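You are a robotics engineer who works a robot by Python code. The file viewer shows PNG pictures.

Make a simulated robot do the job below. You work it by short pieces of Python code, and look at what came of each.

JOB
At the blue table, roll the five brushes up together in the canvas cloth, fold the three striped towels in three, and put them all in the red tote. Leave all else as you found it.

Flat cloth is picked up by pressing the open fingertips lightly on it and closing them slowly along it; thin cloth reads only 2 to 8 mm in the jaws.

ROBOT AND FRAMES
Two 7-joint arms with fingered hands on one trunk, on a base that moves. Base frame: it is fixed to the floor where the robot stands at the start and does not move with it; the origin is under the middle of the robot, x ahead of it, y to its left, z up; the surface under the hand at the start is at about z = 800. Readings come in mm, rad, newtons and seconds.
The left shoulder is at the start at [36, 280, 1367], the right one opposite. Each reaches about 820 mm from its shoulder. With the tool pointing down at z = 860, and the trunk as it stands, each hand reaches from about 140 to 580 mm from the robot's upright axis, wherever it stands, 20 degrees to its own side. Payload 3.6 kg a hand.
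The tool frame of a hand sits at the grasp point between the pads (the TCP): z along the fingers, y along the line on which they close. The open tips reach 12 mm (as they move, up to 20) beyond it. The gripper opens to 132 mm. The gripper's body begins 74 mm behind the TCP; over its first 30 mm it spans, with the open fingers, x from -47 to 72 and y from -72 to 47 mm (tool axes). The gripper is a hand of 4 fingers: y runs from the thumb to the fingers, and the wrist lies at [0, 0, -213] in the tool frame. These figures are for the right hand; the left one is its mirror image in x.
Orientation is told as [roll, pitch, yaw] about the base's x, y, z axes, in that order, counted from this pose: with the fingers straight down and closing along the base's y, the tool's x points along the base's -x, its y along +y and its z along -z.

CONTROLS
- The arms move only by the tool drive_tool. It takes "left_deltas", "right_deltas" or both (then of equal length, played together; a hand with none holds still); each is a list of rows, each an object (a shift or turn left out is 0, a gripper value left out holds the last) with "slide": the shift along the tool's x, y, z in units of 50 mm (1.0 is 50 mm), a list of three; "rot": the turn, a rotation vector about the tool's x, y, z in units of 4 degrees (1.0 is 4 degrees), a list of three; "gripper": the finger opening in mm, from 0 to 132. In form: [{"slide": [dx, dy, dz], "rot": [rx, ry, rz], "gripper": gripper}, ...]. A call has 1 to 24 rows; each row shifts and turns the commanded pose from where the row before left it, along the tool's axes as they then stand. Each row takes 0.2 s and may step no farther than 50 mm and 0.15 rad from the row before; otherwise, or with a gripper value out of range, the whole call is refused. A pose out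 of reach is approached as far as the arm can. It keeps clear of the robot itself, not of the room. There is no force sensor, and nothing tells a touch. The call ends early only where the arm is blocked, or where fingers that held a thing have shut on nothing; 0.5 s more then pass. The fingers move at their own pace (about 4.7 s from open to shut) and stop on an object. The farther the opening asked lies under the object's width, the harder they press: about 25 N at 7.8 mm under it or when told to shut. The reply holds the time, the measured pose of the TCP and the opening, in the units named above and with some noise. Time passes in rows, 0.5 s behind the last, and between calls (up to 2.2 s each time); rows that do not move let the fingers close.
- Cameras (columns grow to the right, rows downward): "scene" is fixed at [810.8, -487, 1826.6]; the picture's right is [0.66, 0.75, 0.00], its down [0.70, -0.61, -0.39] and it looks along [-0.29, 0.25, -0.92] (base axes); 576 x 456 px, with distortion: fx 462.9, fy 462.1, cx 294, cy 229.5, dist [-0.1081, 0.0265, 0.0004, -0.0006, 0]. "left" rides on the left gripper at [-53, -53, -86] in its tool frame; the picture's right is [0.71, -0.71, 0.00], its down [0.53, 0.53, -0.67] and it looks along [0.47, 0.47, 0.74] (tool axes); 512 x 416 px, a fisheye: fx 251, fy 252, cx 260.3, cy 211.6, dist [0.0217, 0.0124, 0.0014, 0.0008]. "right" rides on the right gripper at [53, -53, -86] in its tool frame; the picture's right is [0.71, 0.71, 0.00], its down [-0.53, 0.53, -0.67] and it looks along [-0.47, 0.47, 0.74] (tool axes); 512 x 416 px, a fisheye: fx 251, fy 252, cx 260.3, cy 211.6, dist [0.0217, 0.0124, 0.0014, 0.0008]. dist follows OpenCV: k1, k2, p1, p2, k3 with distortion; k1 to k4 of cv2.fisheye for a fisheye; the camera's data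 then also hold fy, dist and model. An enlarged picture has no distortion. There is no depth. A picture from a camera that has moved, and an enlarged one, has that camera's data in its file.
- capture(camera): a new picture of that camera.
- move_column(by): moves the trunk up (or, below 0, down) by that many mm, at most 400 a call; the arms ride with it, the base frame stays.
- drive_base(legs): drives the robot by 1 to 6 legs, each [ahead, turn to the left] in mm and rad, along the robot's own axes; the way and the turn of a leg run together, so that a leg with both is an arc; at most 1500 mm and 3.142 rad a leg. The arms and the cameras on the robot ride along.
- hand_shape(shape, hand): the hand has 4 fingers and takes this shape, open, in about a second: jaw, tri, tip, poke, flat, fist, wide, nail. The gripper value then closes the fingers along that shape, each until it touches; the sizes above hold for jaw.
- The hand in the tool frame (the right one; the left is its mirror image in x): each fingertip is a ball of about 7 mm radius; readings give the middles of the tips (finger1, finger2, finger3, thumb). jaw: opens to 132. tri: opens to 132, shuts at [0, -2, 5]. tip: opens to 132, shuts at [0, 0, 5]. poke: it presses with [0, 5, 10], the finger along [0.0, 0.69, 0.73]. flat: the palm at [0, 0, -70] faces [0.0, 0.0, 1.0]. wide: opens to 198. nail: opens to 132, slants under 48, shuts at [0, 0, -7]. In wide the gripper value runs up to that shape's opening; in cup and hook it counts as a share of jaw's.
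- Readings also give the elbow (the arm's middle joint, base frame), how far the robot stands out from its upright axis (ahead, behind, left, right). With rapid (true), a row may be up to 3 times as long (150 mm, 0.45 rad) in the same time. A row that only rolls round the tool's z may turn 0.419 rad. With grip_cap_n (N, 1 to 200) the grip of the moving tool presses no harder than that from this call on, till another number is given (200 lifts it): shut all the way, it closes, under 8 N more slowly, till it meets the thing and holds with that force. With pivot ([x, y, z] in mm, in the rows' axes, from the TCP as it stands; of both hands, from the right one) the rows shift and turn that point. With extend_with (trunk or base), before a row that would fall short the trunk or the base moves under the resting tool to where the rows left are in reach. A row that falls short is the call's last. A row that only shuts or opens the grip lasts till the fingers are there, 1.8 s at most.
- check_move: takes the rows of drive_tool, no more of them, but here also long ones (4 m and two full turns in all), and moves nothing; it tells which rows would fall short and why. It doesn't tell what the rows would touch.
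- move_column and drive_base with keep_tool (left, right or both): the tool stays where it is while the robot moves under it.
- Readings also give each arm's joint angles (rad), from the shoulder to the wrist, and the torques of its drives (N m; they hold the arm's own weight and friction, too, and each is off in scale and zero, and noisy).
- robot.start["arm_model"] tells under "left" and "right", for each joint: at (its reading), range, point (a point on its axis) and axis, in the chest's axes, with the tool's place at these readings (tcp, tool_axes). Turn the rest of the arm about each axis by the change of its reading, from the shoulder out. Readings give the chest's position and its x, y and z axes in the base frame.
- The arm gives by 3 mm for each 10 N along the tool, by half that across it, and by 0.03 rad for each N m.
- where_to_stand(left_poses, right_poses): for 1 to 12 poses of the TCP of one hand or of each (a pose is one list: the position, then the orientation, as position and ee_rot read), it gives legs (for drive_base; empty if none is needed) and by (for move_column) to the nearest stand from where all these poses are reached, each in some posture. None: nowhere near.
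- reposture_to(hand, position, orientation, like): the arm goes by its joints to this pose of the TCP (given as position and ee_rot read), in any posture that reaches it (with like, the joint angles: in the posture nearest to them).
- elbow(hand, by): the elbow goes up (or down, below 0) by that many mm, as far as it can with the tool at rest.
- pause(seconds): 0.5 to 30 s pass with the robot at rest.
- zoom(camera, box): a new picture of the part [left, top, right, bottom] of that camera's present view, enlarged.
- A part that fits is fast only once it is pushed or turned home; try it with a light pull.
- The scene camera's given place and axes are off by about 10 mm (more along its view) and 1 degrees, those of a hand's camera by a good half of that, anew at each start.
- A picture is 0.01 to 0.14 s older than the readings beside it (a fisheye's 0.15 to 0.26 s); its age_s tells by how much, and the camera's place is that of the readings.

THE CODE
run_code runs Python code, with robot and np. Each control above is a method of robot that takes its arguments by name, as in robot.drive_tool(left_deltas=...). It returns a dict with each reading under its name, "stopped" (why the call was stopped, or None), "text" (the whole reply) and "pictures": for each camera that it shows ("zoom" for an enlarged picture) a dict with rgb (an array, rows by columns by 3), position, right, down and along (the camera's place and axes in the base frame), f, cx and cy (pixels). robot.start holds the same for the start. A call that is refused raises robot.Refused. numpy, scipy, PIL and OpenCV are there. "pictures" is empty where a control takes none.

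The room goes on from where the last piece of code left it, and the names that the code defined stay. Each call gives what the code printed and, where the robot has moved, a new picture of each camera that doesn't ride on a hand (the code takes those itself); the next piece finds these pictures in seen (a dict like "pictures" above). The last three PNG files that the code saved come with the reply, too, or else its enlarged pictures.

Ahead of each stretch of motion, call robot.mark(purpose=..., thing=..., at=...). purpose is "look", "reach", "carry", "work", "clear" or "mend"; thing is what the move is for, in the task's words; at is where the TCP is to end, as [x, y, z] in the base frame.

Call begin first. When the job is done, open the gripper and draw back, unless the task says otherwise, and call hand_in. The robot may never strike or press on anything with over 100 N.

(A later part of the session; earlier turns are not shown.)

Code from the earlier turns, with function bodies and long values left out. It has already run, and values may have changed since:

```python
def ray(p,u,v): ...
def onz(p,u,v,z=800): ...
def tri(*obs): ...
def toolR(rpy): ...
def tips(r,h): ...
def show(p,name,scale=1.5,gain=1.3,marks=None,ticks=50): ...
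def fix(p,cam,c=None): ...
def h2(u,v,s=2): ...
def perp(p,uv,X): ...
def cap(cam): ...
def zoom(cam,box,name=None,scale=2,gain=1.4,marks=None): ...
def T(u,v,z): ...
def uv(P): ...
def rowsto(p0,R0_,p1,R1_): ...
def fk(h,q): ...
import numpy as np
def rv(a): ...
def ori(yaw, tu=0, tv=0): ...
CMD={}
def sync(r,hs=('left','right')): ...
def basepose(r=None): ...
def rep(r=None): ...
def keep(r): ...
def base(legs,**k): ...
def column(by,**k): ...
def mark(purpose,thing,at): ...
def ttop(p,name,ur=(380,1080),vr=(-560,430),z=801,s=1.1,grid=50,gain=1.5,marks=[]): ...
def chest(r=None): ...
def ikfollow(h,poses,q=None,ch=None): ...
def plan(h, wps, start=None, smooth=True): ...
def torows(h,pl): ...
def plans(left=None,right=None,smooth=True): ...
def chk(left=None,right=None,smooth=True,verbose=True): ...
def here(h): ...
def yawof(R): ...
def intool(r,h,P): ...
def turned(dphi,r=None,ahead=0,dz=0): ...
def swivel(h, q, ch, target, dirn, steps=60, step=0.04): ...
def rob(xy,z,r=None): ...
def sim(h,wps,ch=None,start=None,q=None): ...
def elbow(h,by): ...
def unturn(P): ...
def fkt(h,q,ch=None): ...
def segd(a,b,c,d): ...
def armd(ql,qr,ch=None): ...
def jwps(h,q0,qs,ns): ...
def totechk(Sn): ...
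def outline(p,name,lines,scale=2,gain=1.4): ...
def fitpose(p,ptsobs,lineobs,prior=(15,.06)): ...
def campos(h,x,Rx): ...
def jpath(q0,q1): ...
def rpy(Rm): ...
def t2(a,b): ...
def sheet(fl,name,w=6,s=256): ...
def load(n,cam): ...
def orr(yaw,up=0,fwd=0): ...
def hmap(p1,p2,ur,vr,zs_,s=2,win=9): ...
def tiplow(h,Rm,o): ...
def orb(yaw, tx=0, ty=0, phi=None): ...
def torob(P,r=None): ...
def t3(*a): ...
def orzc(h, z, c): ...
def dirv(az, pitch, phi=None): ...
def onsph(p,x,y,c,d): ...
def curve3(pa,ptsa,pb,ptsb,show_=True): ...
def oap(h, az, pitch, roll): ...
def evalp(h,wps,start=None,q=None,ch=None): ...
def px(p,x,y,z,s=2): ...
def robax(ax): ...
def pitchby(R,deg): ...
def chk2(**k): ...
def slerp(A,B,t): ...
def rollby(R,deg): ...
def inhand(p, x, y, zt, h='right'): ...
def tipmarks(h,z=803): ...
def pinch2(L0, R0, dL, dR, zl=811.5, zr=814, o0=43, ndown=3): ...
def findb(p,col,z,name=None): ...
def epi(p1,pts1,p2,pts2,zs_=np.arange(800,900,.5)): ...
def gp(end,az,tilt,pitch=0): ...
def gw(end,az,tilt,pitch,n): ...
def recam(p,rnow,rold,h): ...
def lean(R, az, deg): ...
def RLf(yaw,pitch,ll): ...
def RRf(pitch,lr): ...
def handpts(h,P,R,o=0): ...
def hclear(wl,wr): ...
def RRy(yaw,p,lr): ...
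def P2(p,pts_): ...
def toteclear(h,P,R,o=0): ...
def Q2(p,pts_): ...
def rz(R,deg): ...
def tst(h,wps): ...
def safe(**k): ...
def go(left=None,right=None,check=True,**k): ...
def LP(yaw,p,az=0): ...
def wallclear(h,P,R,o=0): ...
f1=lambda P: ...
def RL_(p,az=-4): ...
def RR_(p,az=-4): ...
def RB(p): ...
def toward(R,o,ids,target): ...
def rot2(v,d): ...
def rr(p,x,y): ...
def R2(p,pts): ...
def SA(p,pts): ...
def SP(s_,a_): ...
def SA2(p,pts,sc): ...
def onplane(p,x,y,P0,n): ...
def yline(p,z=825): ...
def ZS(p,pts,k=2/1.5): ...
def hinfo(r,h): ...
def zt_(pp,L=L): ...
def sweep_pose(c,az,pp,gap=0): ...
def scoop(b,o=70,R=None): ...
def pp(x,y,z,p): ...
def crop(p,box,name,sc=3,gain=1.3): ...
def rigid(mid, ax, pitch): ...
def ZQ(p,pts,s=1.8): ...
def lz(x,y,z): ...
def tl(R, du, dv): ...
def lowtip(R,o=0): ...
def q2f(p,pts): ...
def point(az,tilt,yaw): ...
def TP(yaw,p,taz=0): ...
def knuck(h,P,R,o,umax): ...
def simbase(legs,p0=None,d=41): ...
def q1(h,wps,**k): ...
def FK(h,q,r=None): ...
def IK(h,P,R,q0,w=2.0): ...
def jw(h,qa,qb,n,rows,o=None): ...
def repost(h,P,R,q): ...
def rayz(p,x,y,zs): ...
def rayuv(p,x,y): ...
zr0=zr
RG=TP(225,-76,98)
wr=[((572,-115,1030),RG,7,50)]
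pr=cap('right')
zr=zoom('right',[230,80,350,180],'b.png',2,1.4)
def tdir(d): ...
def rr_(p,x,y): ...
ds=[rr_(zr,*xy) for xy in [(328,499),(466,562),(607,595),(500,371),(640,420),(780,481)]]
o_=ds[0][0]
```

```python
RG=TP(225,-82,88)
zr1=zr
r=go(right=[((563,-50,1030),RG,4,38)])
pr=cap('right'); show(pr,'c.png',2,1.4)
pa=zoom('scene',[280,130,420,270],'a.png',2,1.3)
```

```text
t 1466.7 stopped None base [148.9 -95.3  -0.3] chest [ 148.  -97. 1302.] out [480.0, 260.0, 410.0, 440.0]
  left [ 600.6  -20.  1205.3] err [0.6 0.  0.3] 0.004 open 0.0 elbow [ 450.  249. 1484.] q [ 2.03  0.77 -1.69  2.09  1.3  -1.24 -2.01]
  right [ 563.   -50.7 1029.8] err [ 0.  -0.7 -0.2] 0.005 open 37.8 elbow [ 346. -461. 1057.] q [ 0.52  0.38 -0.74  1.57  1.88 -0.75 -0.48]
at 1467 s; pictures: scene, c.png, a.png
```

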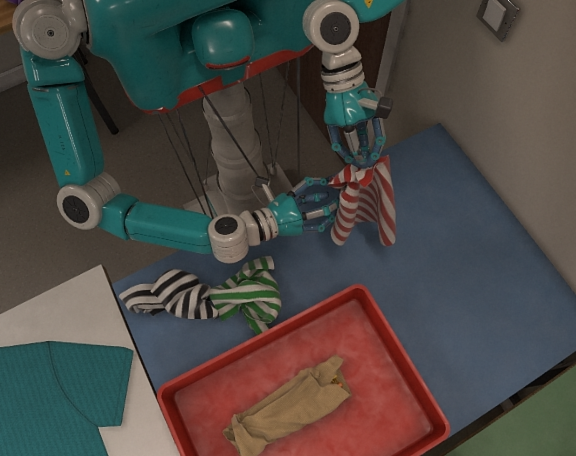

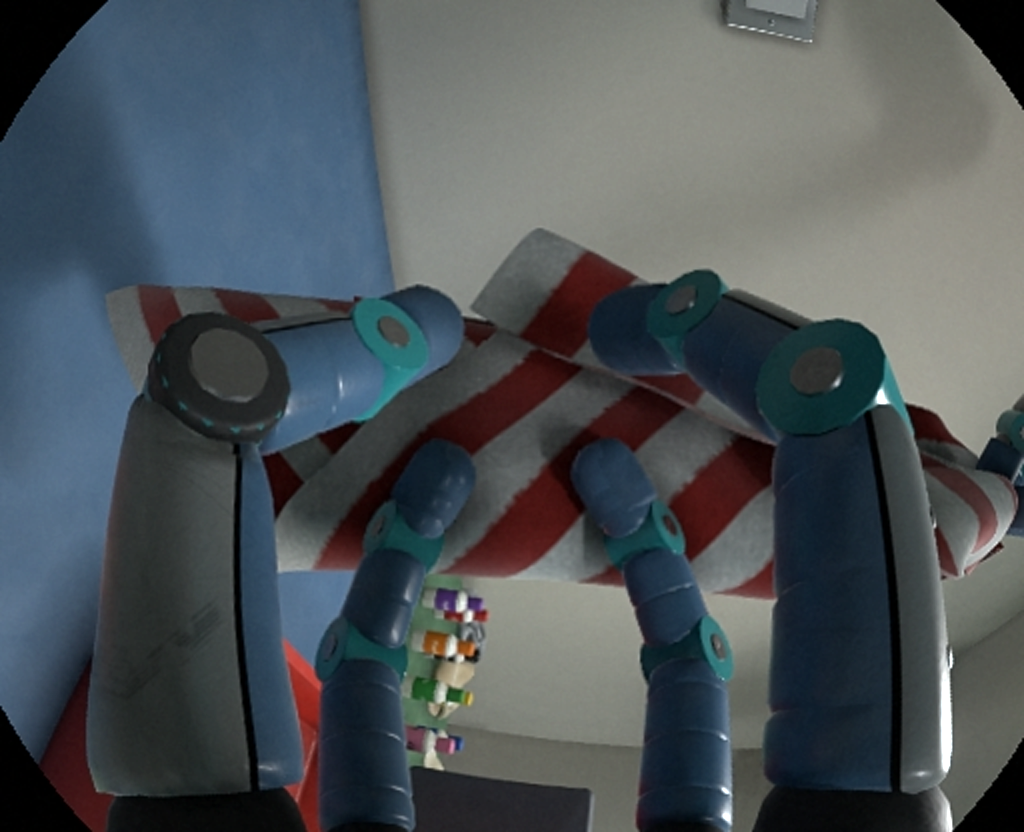

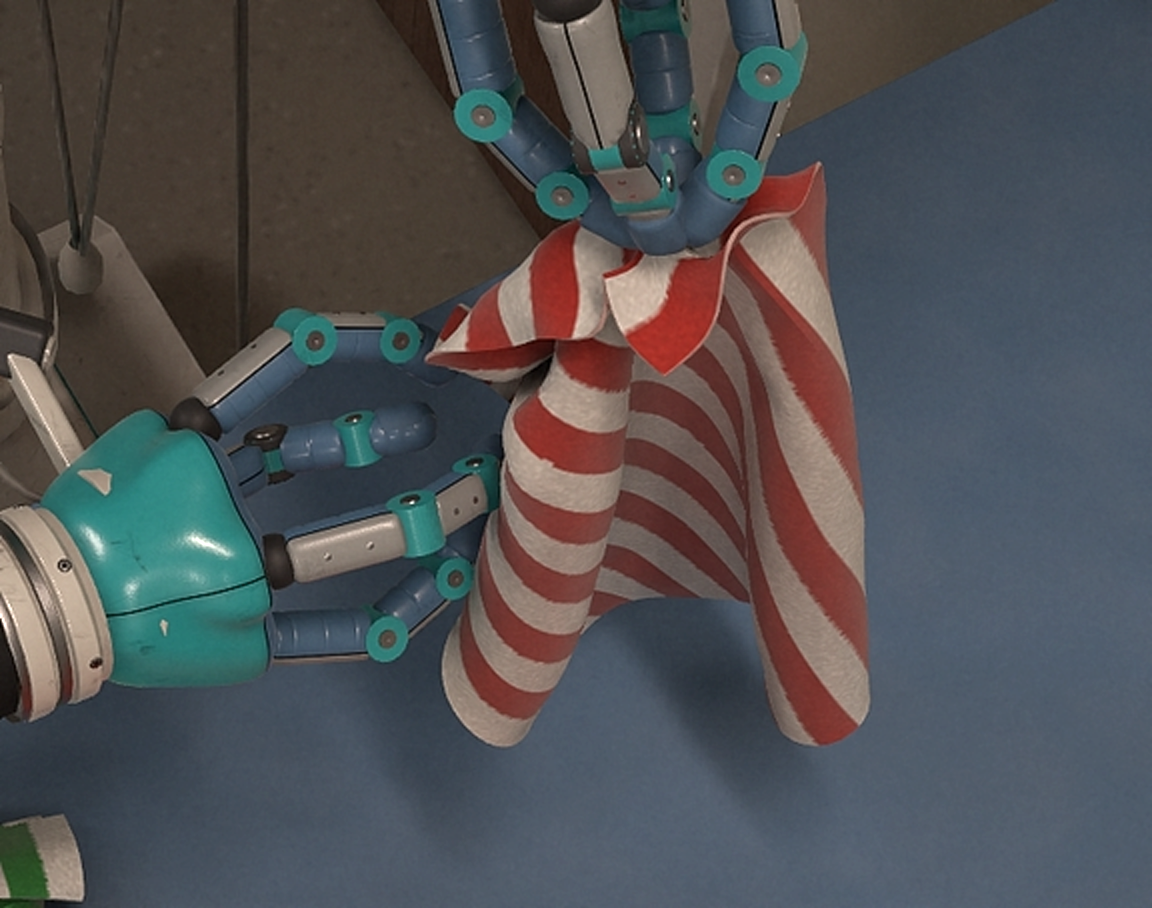

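```python
def bystripe(p,pts,w=15.):
    ds=[rr_(p,*xy) for xy in pts]; o_=ds[0][0]
    dd=[w/np.arccos(ds[i][1]@ds[i+1][1]) for i in range(len(ds)-1)]
    print('dist',np.round(dd))
    return o_,[d[1] for d in ds]
o_,dd=bystripe(pr,[(471,308),(522,335),(572,358),(635,385),(692,408)])
for dist in (120,125,130,135): print(dist,[np.round(o_+dd[i]*dist).tolist() for i in (0,2,4)])
t3((zr1,328,499),(pr,471,308))
print(np.round([uv(x) for x in tips(r,'right')]))
```

```text
dist [131. 138. 111. 124.]
120 [[558.0, -18.0, 1013.0], [567.0, -21.0, 1037.0], [572.0, -29.0, 1066.0]]
125 [[560.0, -14.0, 1012.0], [570.0, -17.0, 1037.0], [575.0, -26.0, 1068.0]]
130 [[563.0, -9.0, 1010.0], [573.0, -13.0, 1037.0], [579.0, -22.0, 1069.0]]
135 [[565.0, -5.0, 1009.0], [576.0, -9.0, 1037.0], [582.0, -18.0, 1070.0]]
uv [ 566.   -3. 1009.] rob [ 417.   94. 1009.] [0.5, 0.5]
[[ 545.  -42. 1048.]
 [ 581.  -44. 1047.]
 [ 581.  -49. 1011.]
 [ 544.  -48. 1011.]]
at 1467 s; pictures: none, as the robot has not moved
```

```python
r=go(right=[((566,-18,1028),TP(225,-86,88),4,36)])
pr=cap('right'); show(pr,'c.png',2,1.4)
pa=zoom('scene',[280,130,420,270],'a.png',2,1.3)
```

```text
t 1470.7 stopped None base [148.9 -95.3  -0.3] chest [ 148.  -96. 1302.] out [480.0, 260.0, 410.0, 400.0]
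  left [ 600.5  -19.7 1205.2] err [0.5 0.3 0.2] 0.004 open 0.0 elbow [ 450.  249. 1484.] q [ 2.03  0.77 -1.69  2.09  1.3  -1.24 -2.01]
  right [ 566.7  -18.  1028.2] err [ 0.7 -0.   0.2] 0.004 open 36.4 elbow [ 345. -426. 1047.] q [ 0.51  0.26 -0.72  1.46  1.91 -0.76 -0.59]
at 1471 s; pictures: scene, c.png, a.png
```

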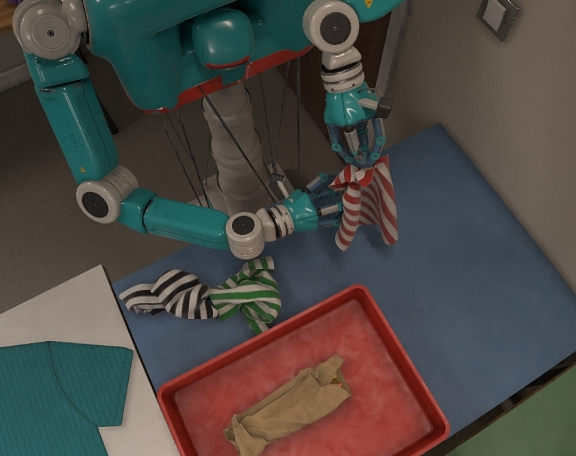

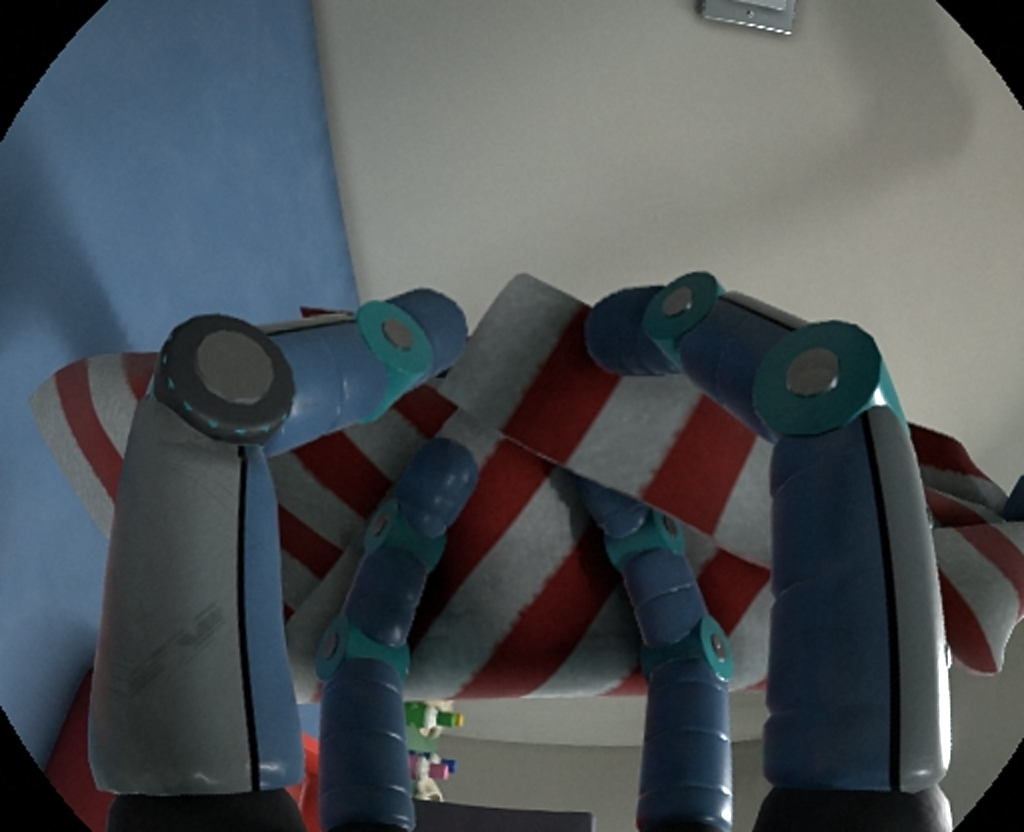

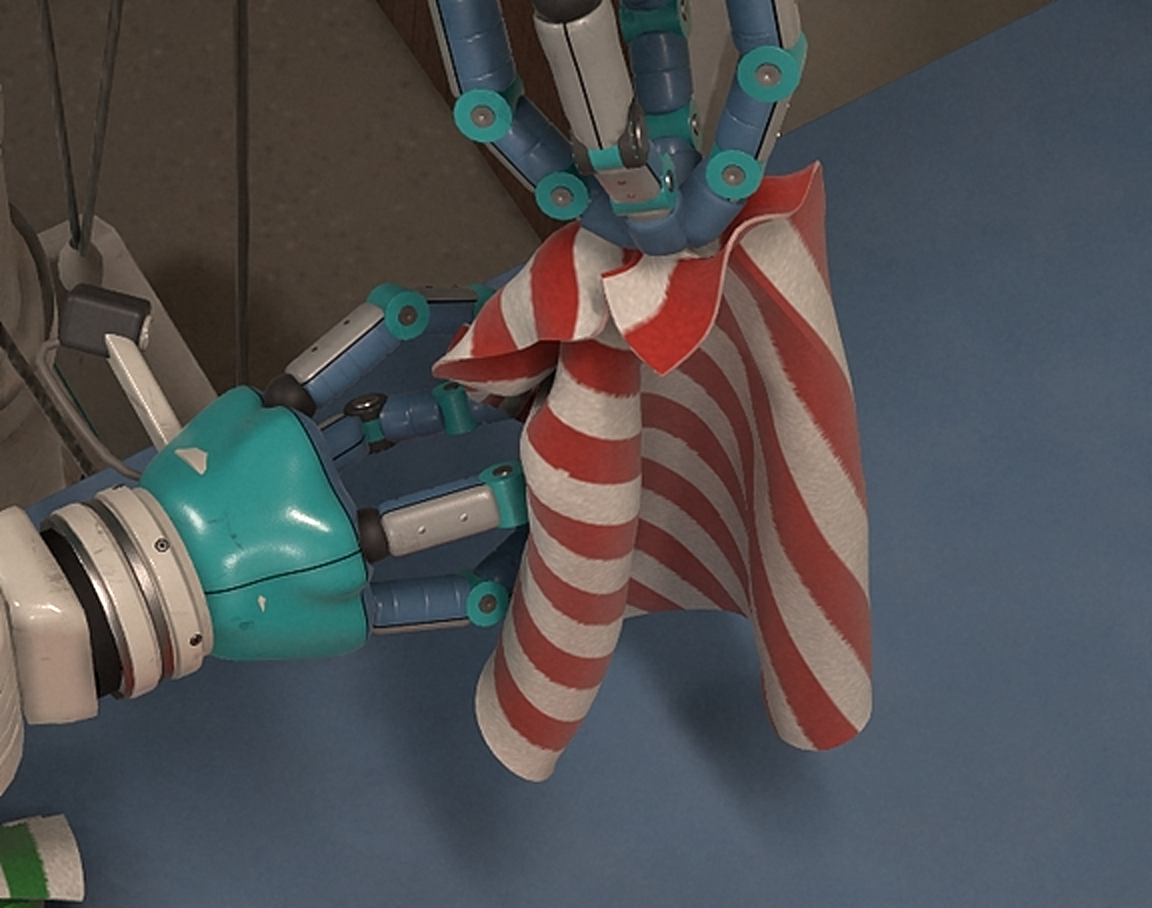

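```python
mark('work','red striped towel',(570,-70,1040))
r=go(right=[(None,None,1,0)],grip_cap_n=14)
print(r['right_fingertips'])
r=go(right=[((572,-65,1045),TP(225,-78,88),4)])
print(r['right_fingertips'])
pr=cap('right'); show(pr,'c.png',2,1.4)
pa=zoom('scene',[270,130,420,280],'a.png',2,1.3)
```

```text
t 1474.2 stopped None base [148.9 -95.3  -0.3] chest [ 148.  -96. 1302.] out [480.0, 260.0, 410.0, 400.0]
  left [ 600.6  -19.8 1205.2] err [0.6 0.2 0.2] 0.004 open 0.0 elbow [ 450.  249. 1484.] q [ 2.03  0.77 -1.69  2.09  1.3  -1.24 -2.01]
  right [ 566.6  -18.2 1028.3] err [ 0.6 -0.2  0.3] 0.003 open 0.0 elbow [ 346. -427. 1047.] q [ 0.51  0.26 -0.72  1.46  1.91 -0.76 -0.59]
[[6.1, -0.2, 10.6], [0.1, 8.1, 9.3], [-7.0, 0.3, 7.4], [-0.5, -4.1, 6.5]]
t 1475.6 stopped None base [148.9 -95.3  -0.3] chest [ 148.  -97. 1302.] out [480.0, 260.0, 410.0, 460.0]
  left [ 600.6  -19.9 1205.2] err [0.6 0.1 0.2] 0.004 open 0.0 elbow [ 450.  249. 1484.] q [ 2.03  0.77 -1.69  2.09  1.3  -1.24 -2.01]
  right [ 572.2  -65.6 1045. ] err [ 0.2 -0.6  0. ] 0.003 open 0.0 elbow [ 360. -479. 1073.] q [ 0.57  0.45 -0.74  1.62  1.82 -0.76 -0.35]
[[6.1, -0.2, 10.6], [0.1, 7.6, 10.2], [-7.0, 0.3, 7.4], [-0.5, -4.1, 6.5]]
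at 1476 s; pictures: scene, c.png, a.png
```

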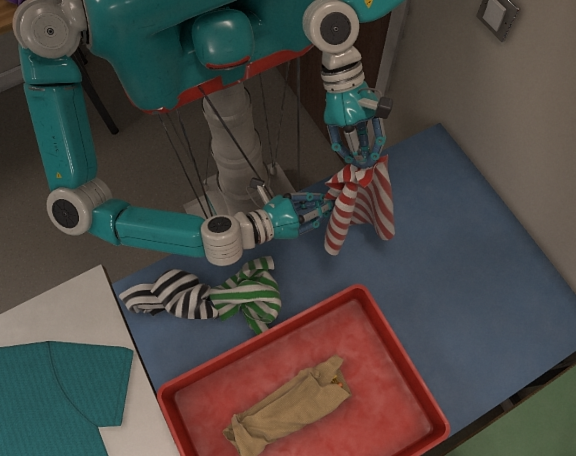

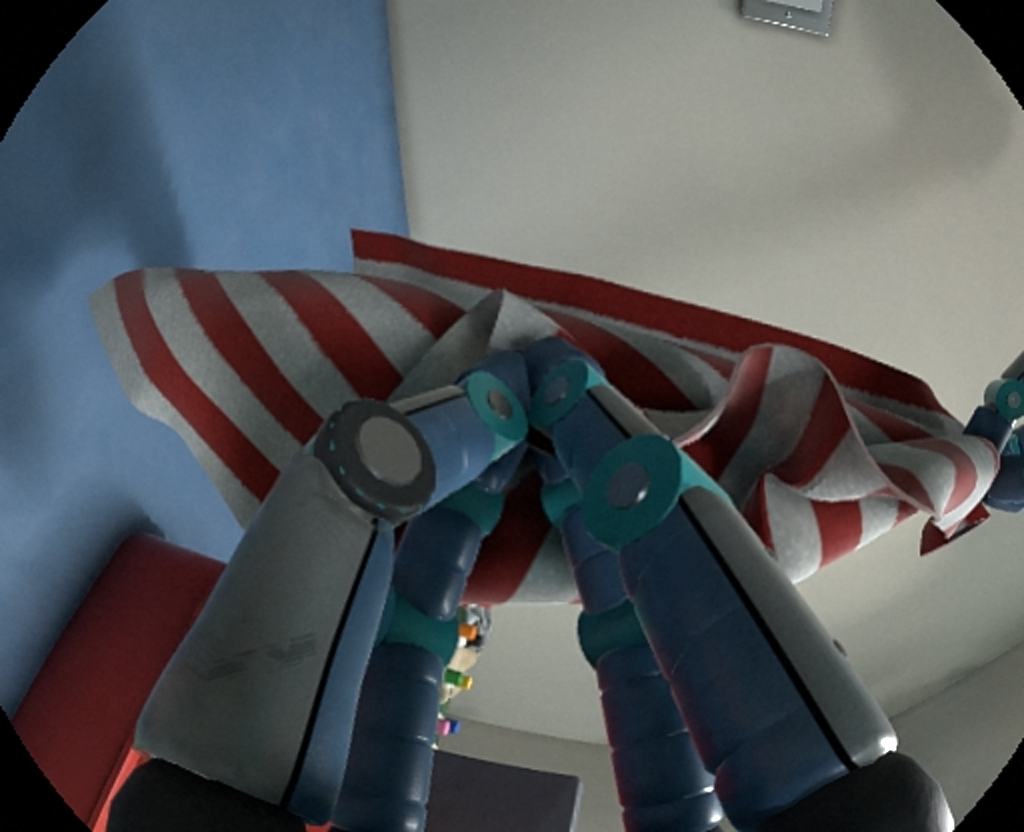

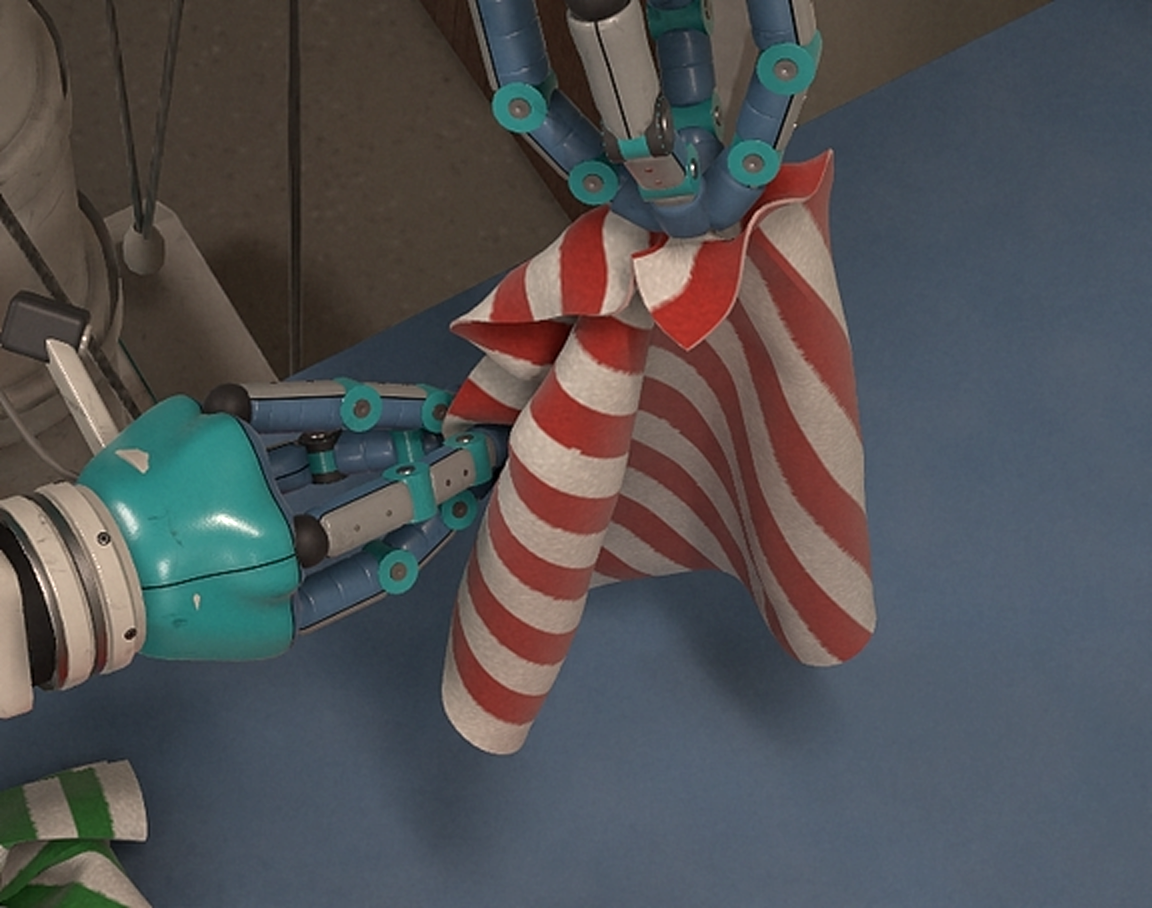

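```python
RRc=TP(315,-48,0); RLc=TP(140,-45,0)
R0=CMD['right'][1]
wr=[((595,-108,1100),slerp(R0,RRc,.5),7),((620,-105,1180),RRc,7)]
wl=[((610,20,1195),TP(95,-40,0),7),((620,60,1180),RLc,7)]
tst('left',wl); tst('right',wr)
hc=hclear([(w[0],w[1]) for w in wl],[(w[0],w[1]) for w in wr]); print(hc)
```

```text
left q [ 1.72  1.   -1.57  2.28  0.9  -1.37 -0.47] elbow vmax 336 zmin 1413 rob [ 294.  433. 1413.] err 0.0 ['every row is in reach']
right q [ 1.4   0.39 -1.14  1.95  0.63 -1.84  0.81] elbow vmax -389 zmin 1091 rob [ 348. -292. 1280.] err 0.0 ['every row is in reach']
[73, 55]
at 1478 s; pictures: scene
```

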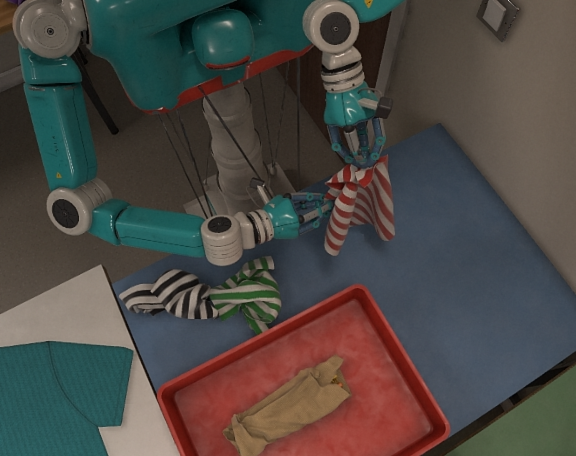

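```python
def trace(h,wps):
    o=evalp(h,wps); i=0
    for w in wps:
        i+=w[2]; print(h,w[0],'q',np.round(o[0][i-1],2),'elb',np.round(o[1][i-1]))
    print('vmax',round(o[1][:,1].max()),'err',round(o[2],1))
vL=35
wl=[((630,10,1190),TP(95,-40,0),7),((655,vL,1165),RLc,7),((660,vL,1110),TP(140,-40,0),3),((560,vL,1020),TP(140,-35,0),5),((470,vL,930),TP(140,-30,0),5),((520,vL,880),TP(140,-20,0),3),((560,vL,835),TP(140,-8,0),3)]
trace('left',wl)
vR=vL-170
wr=[((610,-115,1095),slerp(R0,RRc,.5),7),((655,vR,1165),RRc,7),((660,vR,1110),TP(315,-40,0),3),((560,vR,1020),TP(315,-35,0),5),((470,vR,930),TP(315,-30,0),5),((520,vR,880),TP(315,-20,0),3),((560,vR,835),TP(315,-8,0),3)]
trace('right',wr)
```

```text
left (630, 10, 1190) q [ 1.88  0.84 -1.66  2.1   1.11 -1.28 -1.26] elb [ 458.  281. 1449.]
left (655, 35, 1165) q [ 1.69  0.88 -1.58  2.11  0.88 -1.33 -0.51] elb [ 464.  310. 1397.]
left (660, 35, 1110) q [ 1.6   0.83 -1.62  2.02  0.86 -1.26 -0.53] elb [ 473.  303. 1369.]
left (560, 35, 1020) q [ 1.43  0.75 -1.72  2.24  0.67 -1.4  -0.27] elb [ 479.  297. 1309.]
left (470, 35, 930) q [ 1.22  0.61 -1.87  2.28  0.46 -1.51 -0.1 ] elb [ 472.  278. 1228.]
left (520, 35, 880) q [ 1.23  0.62 -1.85  1.97  0.68 -1.17 -0.33] elb [ 473.  280. 1231.]
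left (560, 35, 835) q [ 1.23  0.54 -1.85  1.6   1.07 -0.93 -0.71] elb [ 477.  258. 1222.]
vmax 310 err 0.0
right (610, -115, 1095) q [ 0.91  0.66 -0.92  2.01  0.87 -1.04  0.61] elb [ 428. -513. 1175.]
right (655, -135, 1165) q [ 1.35  0.48 -1.14  1.91  0.61 -1.72  0.74] elb [ 491. -422. 1273.]
right (660, -135, 1110) q [ 1.28  0.46 -1.16  1.81  0.66 -1.64  0.69] elb [ 487. -421. 1248.]
right (560, -135, 1020) q [ 1.1   0.41 -1.31  2.01  0.54 -1.74  0.9 ] elb [ 465. -423. 1186.]
right (470, -135, 930) q [ 0.92  0.33 -1.51  2.05  0.39 -1.75  1.05] elb [ 431. -416. 1126.]
right (520, -135, 880) q [ 0.92  0.35 -1.44  1.76  0.58 -1.48  0.85] elb [ 433. -420. 1129.]
right (560, -135, 835) q [ 0.94  0.27 -1.37  1.38  0.84 -1.3   0.56] elb [ 435. -396. 1129.]
vmax -396 err 0.0
at 1478 s; pictures: none, as the robot has not moved
```

```python
vL=30; vR=-136
wl=[((630,8,1190),TP(95,-40,0),7),((650,vL,1165),RLc,7)]
wr=[((610,-115,1095),slerp(R0,RRc,.5),7),((650,vR,1165),RRc,7)]
mark('work','red striped towel',(650,vR,1165))
r=go(left=wl,right=wr)
pr=cap('right'); show(pr,'c.png',1.5,1.4)
pl=cap('left'); show(pl,'b.png',1.5,1.4)
pa=zoom('scene',[260,130,460,310],'a.png',2,1.3)
```

```text
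t 1481.7 stopped None base [148.9 -95.3  -0.3] chest [ 148.  -97. 1302.] out [520.0, 260.0, 470.0, 380.0]
  left [ 649.8   29.9 1165. ] err [-0.2 -0.1  0. ] 0.006 open 0.0 elbow [ 465.  307. 1398.] q [ 1.69  0.88 -1.57  2.13  0.88 -1.35 -0.5 ]
  right [ 649.7 -137.3 1165.2] err [-0.3 -1.3  0.2] 0.005 open 0.0 elbow [ 490. -424. 1269.] q [ 1.34  0.48 -1.13  1.94  0.6  -1.75  0.74]
at 1483 s; pictures: scene, c.png, b.png, a.png
```

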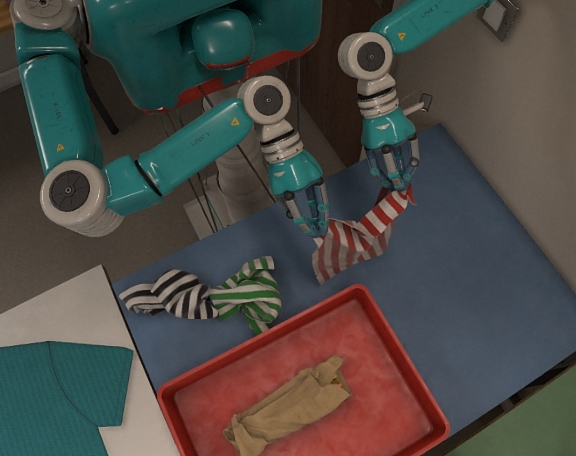

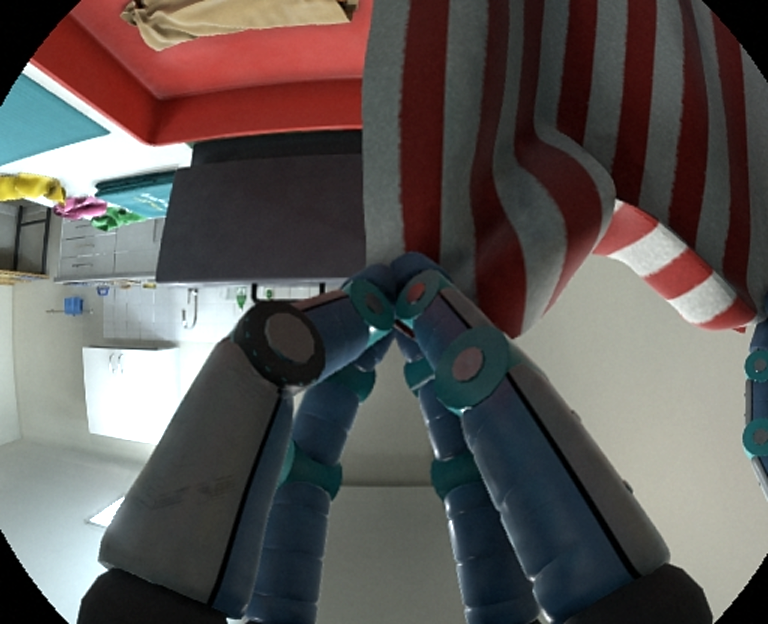

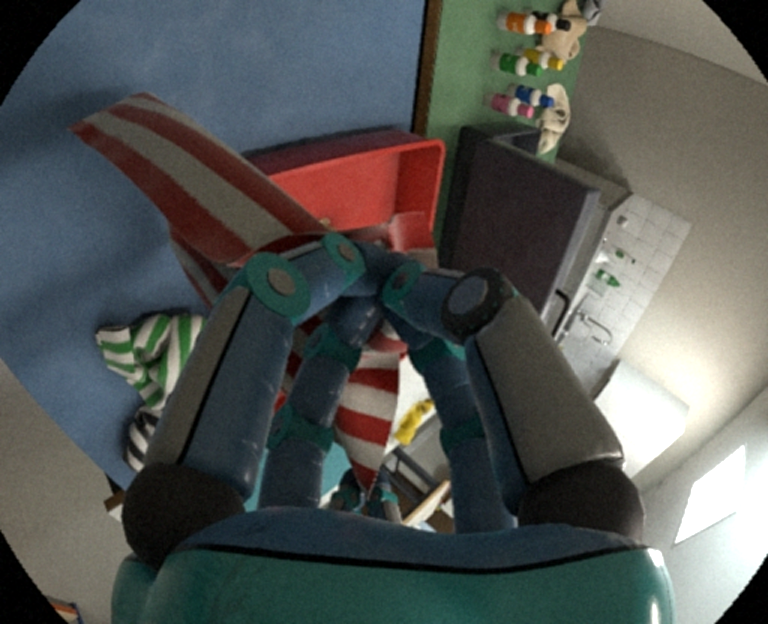

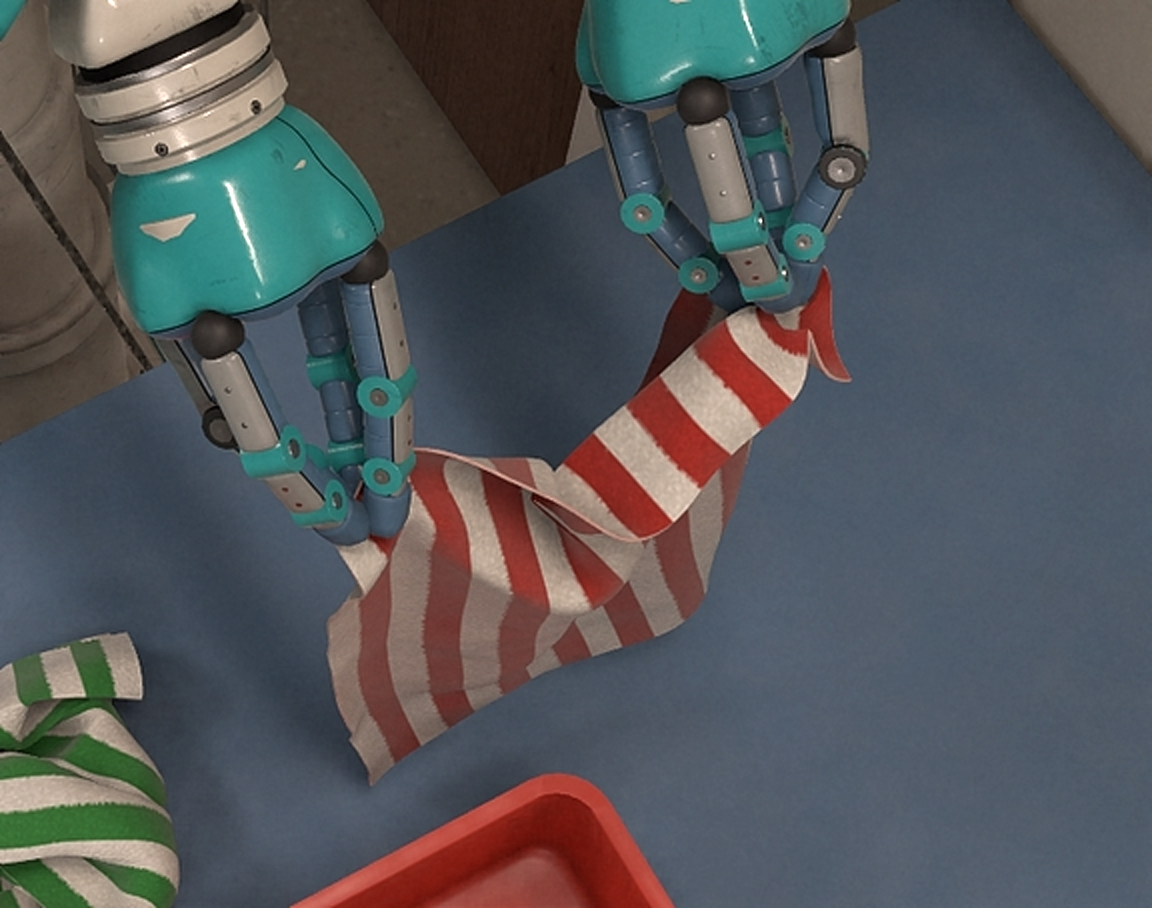

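```python
vR=-154
r=go(left=[((650,vL,1165),TP(140,-56,0),4)],right=[((650,vR,1165),TP(315,-42,0),4)])
pr=cap('right'); show(pr,'c.png',1.5,1.4)
pa=zoom('scene',[260,130,460,310],'a.png',2,1.3)
```

```text
t 1485.0 stopped None base [148.9 -95.3  -0.3] chest [ 148.  -97. 1302.] out [520.0, 260.0, 470.0, 400.0]
  left [ 649.8   29.8 1165.1] err [-0.2 -0.2  0.1] 0.002 open 0.0 elbow [ 470.  302. 1385.] q [ 1.66  0.84 -1.63  2.21  0.61 -1.46 -0.35]
  right [ 650.1 -154.7 1165.2] err [ 0.1 -0.7  0.2] 0.002 open 0.0 elbow [ 488. -438. 1271.] q [ 1.32  0.53 -1.06  1.93  0.72 -1.74  0.68]
at 1486 s; pictures: scene, c.png, a.png
```

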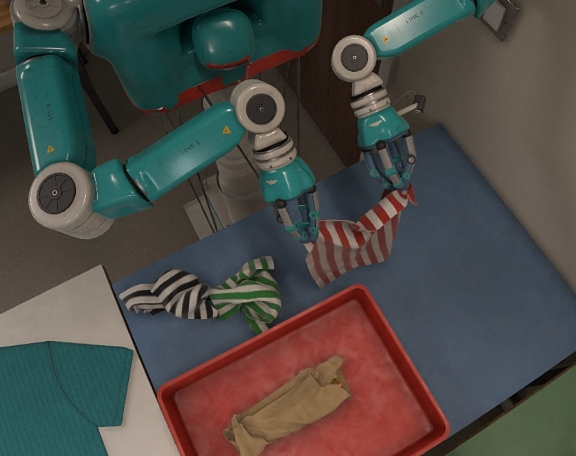

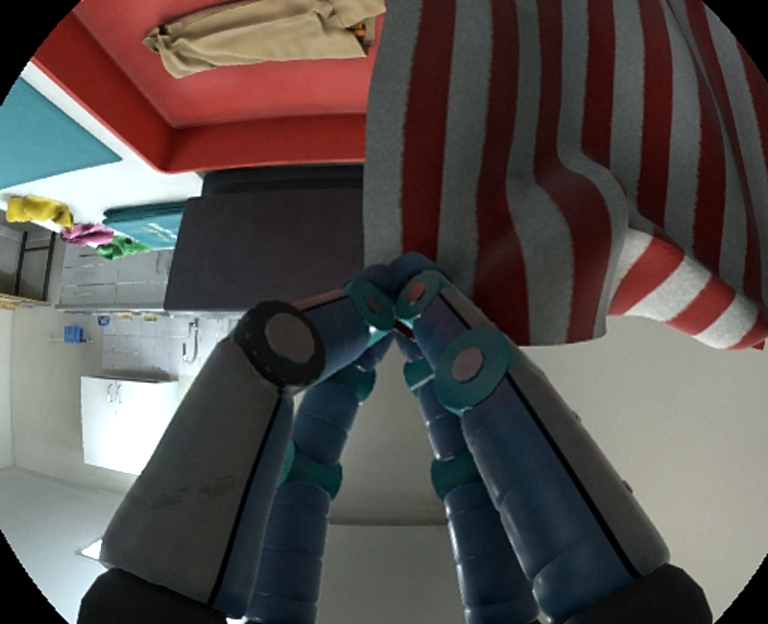

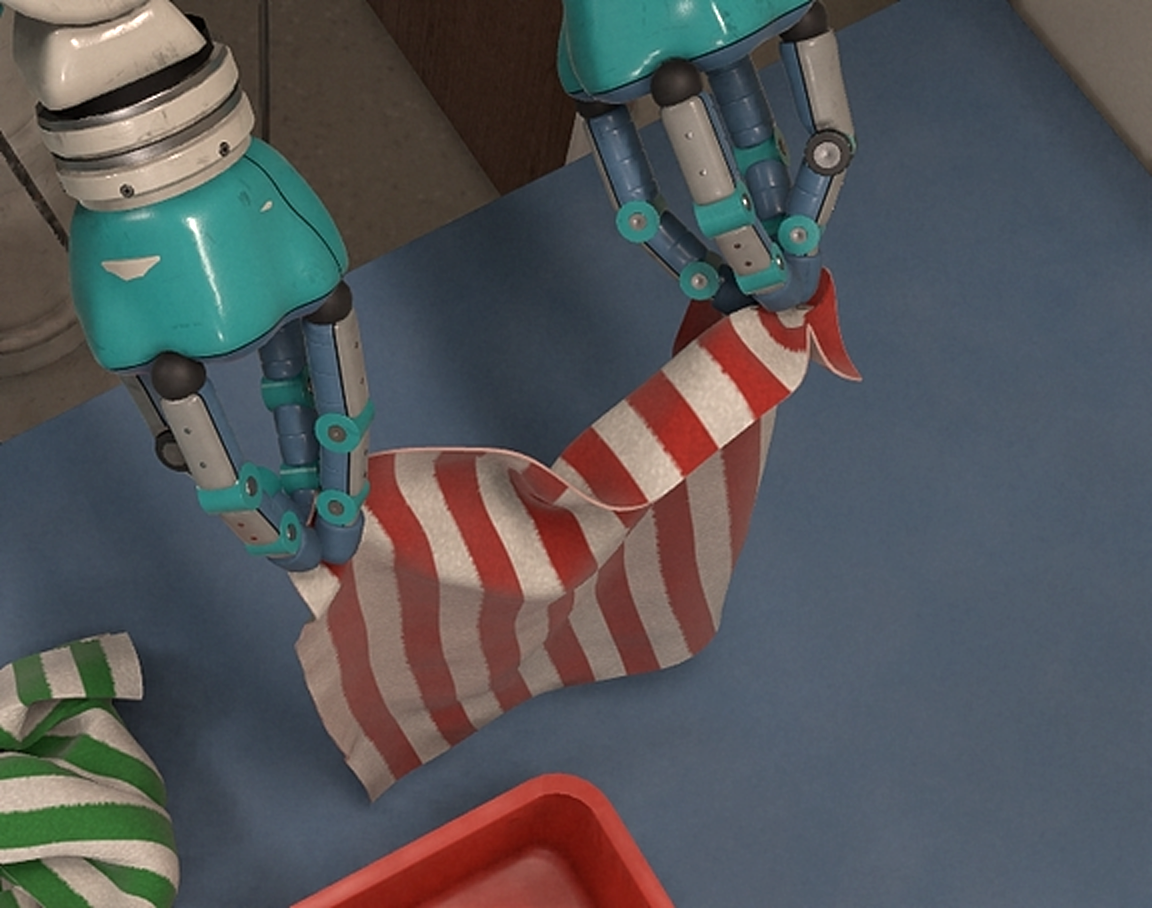

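```python
wl=[((658,vL,1140),TP(180,-50,0),6)]; wr=[((658,vR,1150),TP(315,-38,0),6)]
tst('left',wl); tst('right',wr)
r=go(left=wl,right=wr)
pl=cap('left'); show(pl,'b.png',2,1.4)
pa=zoom('scene',[260,130,460,310],'a.png',2,1.3)
pr=cap('right'); show(pr,'c.png',1.5,1.4)
```

```text
left q [ 1.46  0.83 -1.44  2.12  0.64 -1.47  0.16] elbow vmax 313 zmin 1331 rob [ 321.  410. 1331.] err 0.0 ['every row is in reach']
right q [ 1.31  0.51 -1.06  1.85  0.77 -1.7   0.63] elbow vmax -436 zmin 1265 rob [ 340. -339. 1265.] err 0.0 ['every row is in reach']
Traceback (most recent call last):
  File "code671", line 3, in <module>
    r=go(left=wl,right=wr)
  File "code304", line 8, in go
    r=go1(left=left,right=right,**k)
  File "code122", line 6, in go
    assert m<=max(vmax,v0+1),'left elbow would reach v=%d'%m
           ^^^^^^^^^^^^^^^^^
AssertionError: left elbow would reach v=313
at 1486 s; pictures: scene
```

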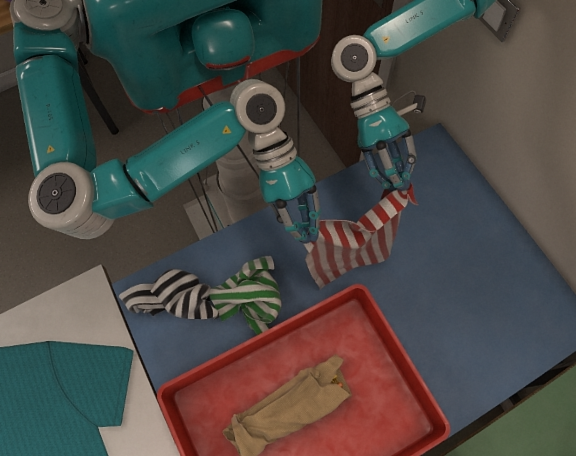

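```python
vL=22; vR=-162
wl=[((665,vL,1140),TP(178,-50,0),6)]; wr=[((665,vR,1150),TP(315,-38,0),6)]
r=go(left=wl,right=wr)
pl=cap('left'); show(pl,'b.png',2,1.4)
pa=zoom('scene',[260,130,460,310],'a.png',2,1.3)
pr=cap('right'); show(pr,'c.png',1.5,1.4)
```

```text
t 1487.3 stopped None base [148.9 -95.3  -0.3] chest [ 148.  -96. 1301.] out [540.0, 260.0, 470.0, 400.0]
  left [ 666.    22.  1140.1] err [1.  0.  0.1] 0.003 open 0.0 elbow [ 476.  304. 1335.] q [ 1.48  0.8  -1.45  2.09  0.65 -1.46  0.13]
  right [ 665.6 -162.7 1149.9] err [ 0.6 -0.7 -0.1] 0.002 open 0.0 elbow [ 487. -445. 1270.] q [ 1.32  0.55 -1.07  1.85  0.78 -1.68  0.62]
at 1489 s; pictures: scene, b.png, a.png, c.png
```

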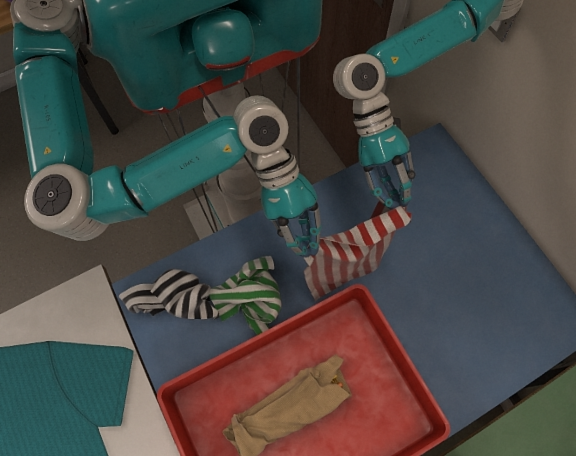

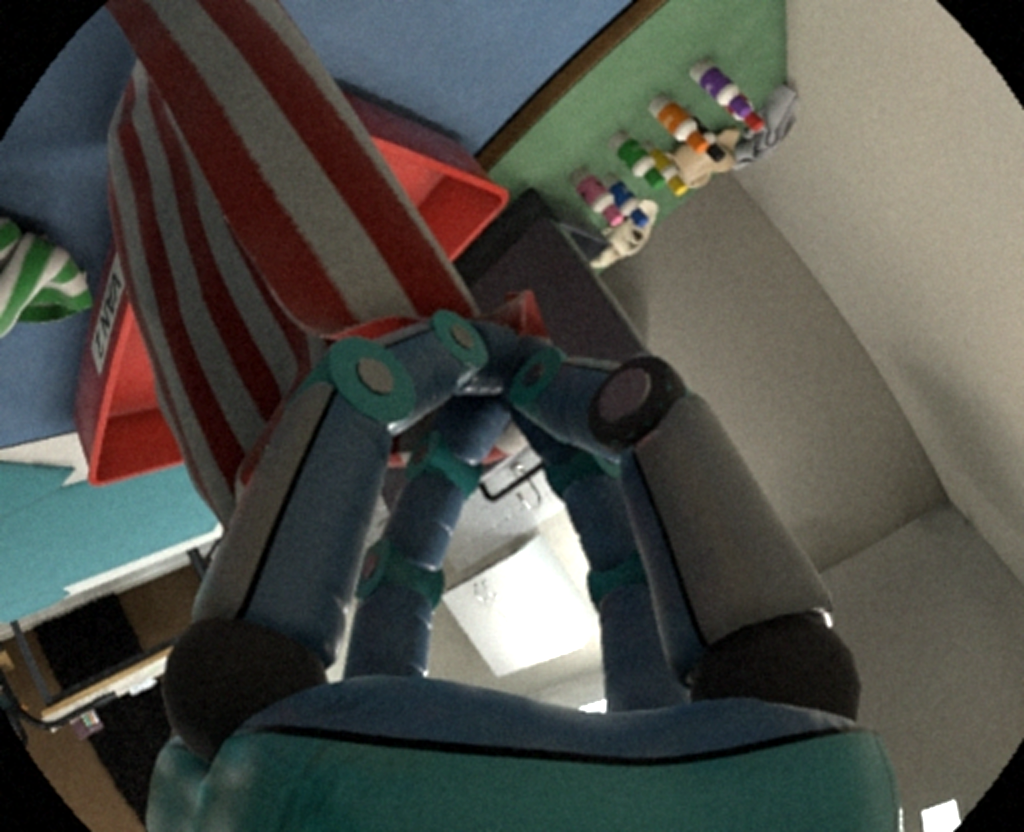

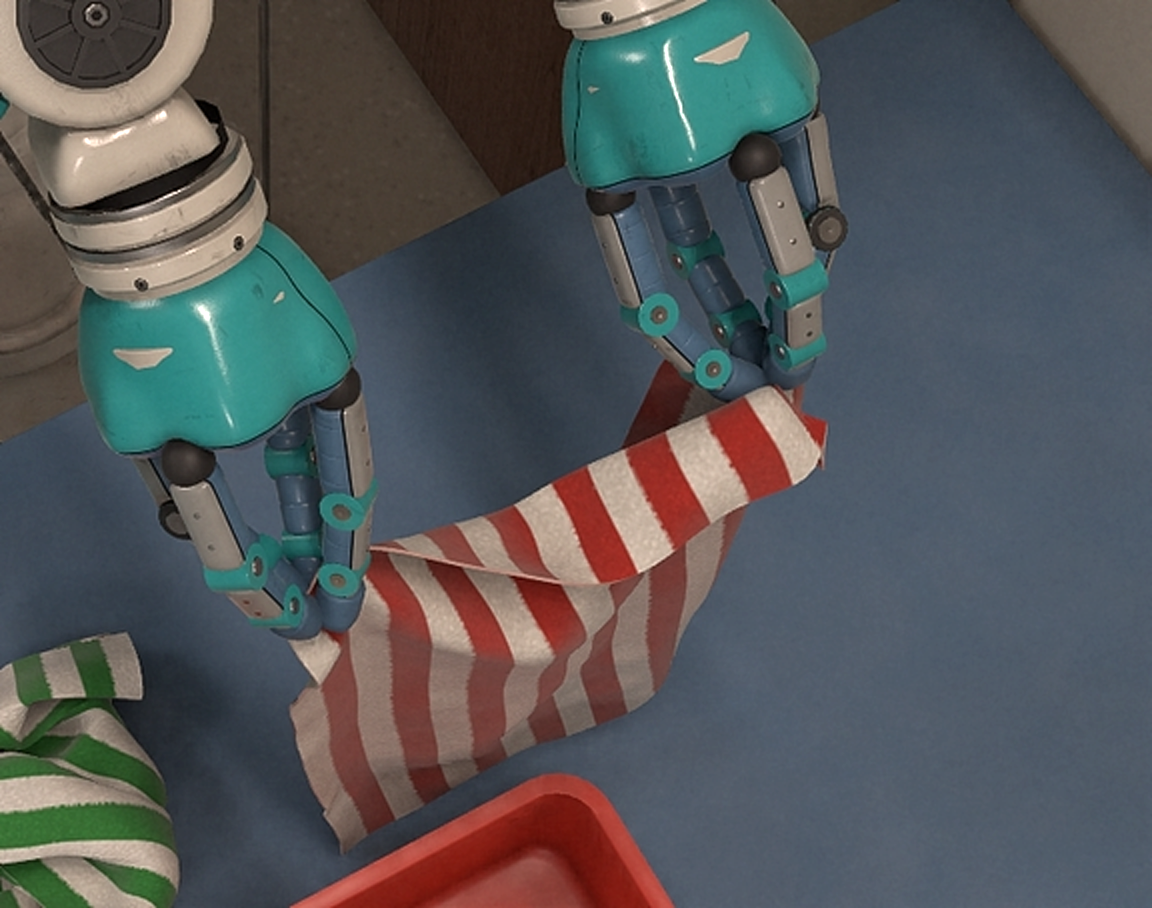

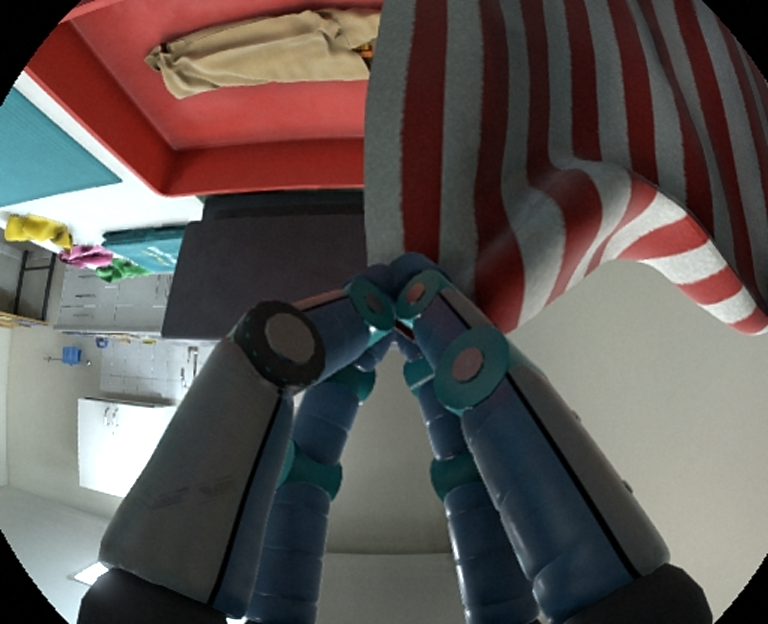

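```python
wl=[((668,vL,1140),TP(100,-52,0),10)]
tst('left',wl)
r=go(left=wl)
pl=cap('left'); show(pl,'b.png',2,1.4)
pa=zoom('scene',[260,130,460,310],'a.png',2,1.3)
```

```text
left q [ 1.79  0.77 -1.83  2.09  0.69 -1.26 -0.96] elbow vmax 302 zmin 1342 rob [ 324.  369. 1413.] err 0.0 ['every row is in reach']
t 1490.9 stopped None base [148.9 -95.3  -0.3] chest [ 148.  -96. 1301.] out [540.0, 260.0, 440.0, 400.0]
  left [ 667.7   21.8 1140.5] err [-0.3 -0.2  0.5] 0.004 open 0.0 elbow [ 473.  274. 1414.] q [ 1.79  0.78 -1.81  2.09  0.7  -1.27 -0.97]
  right [ 665.3 -162.4 1150. ] err [ 0.3 -0.4  0. ] 0.004 open 0.0 elbow [ 487. -445. 1270.] q [ 1.32  0.55 -1.07  1.85  0.78 -1.68  0.62]
at 1492 s; pictures: scene, b.png, a.png
```

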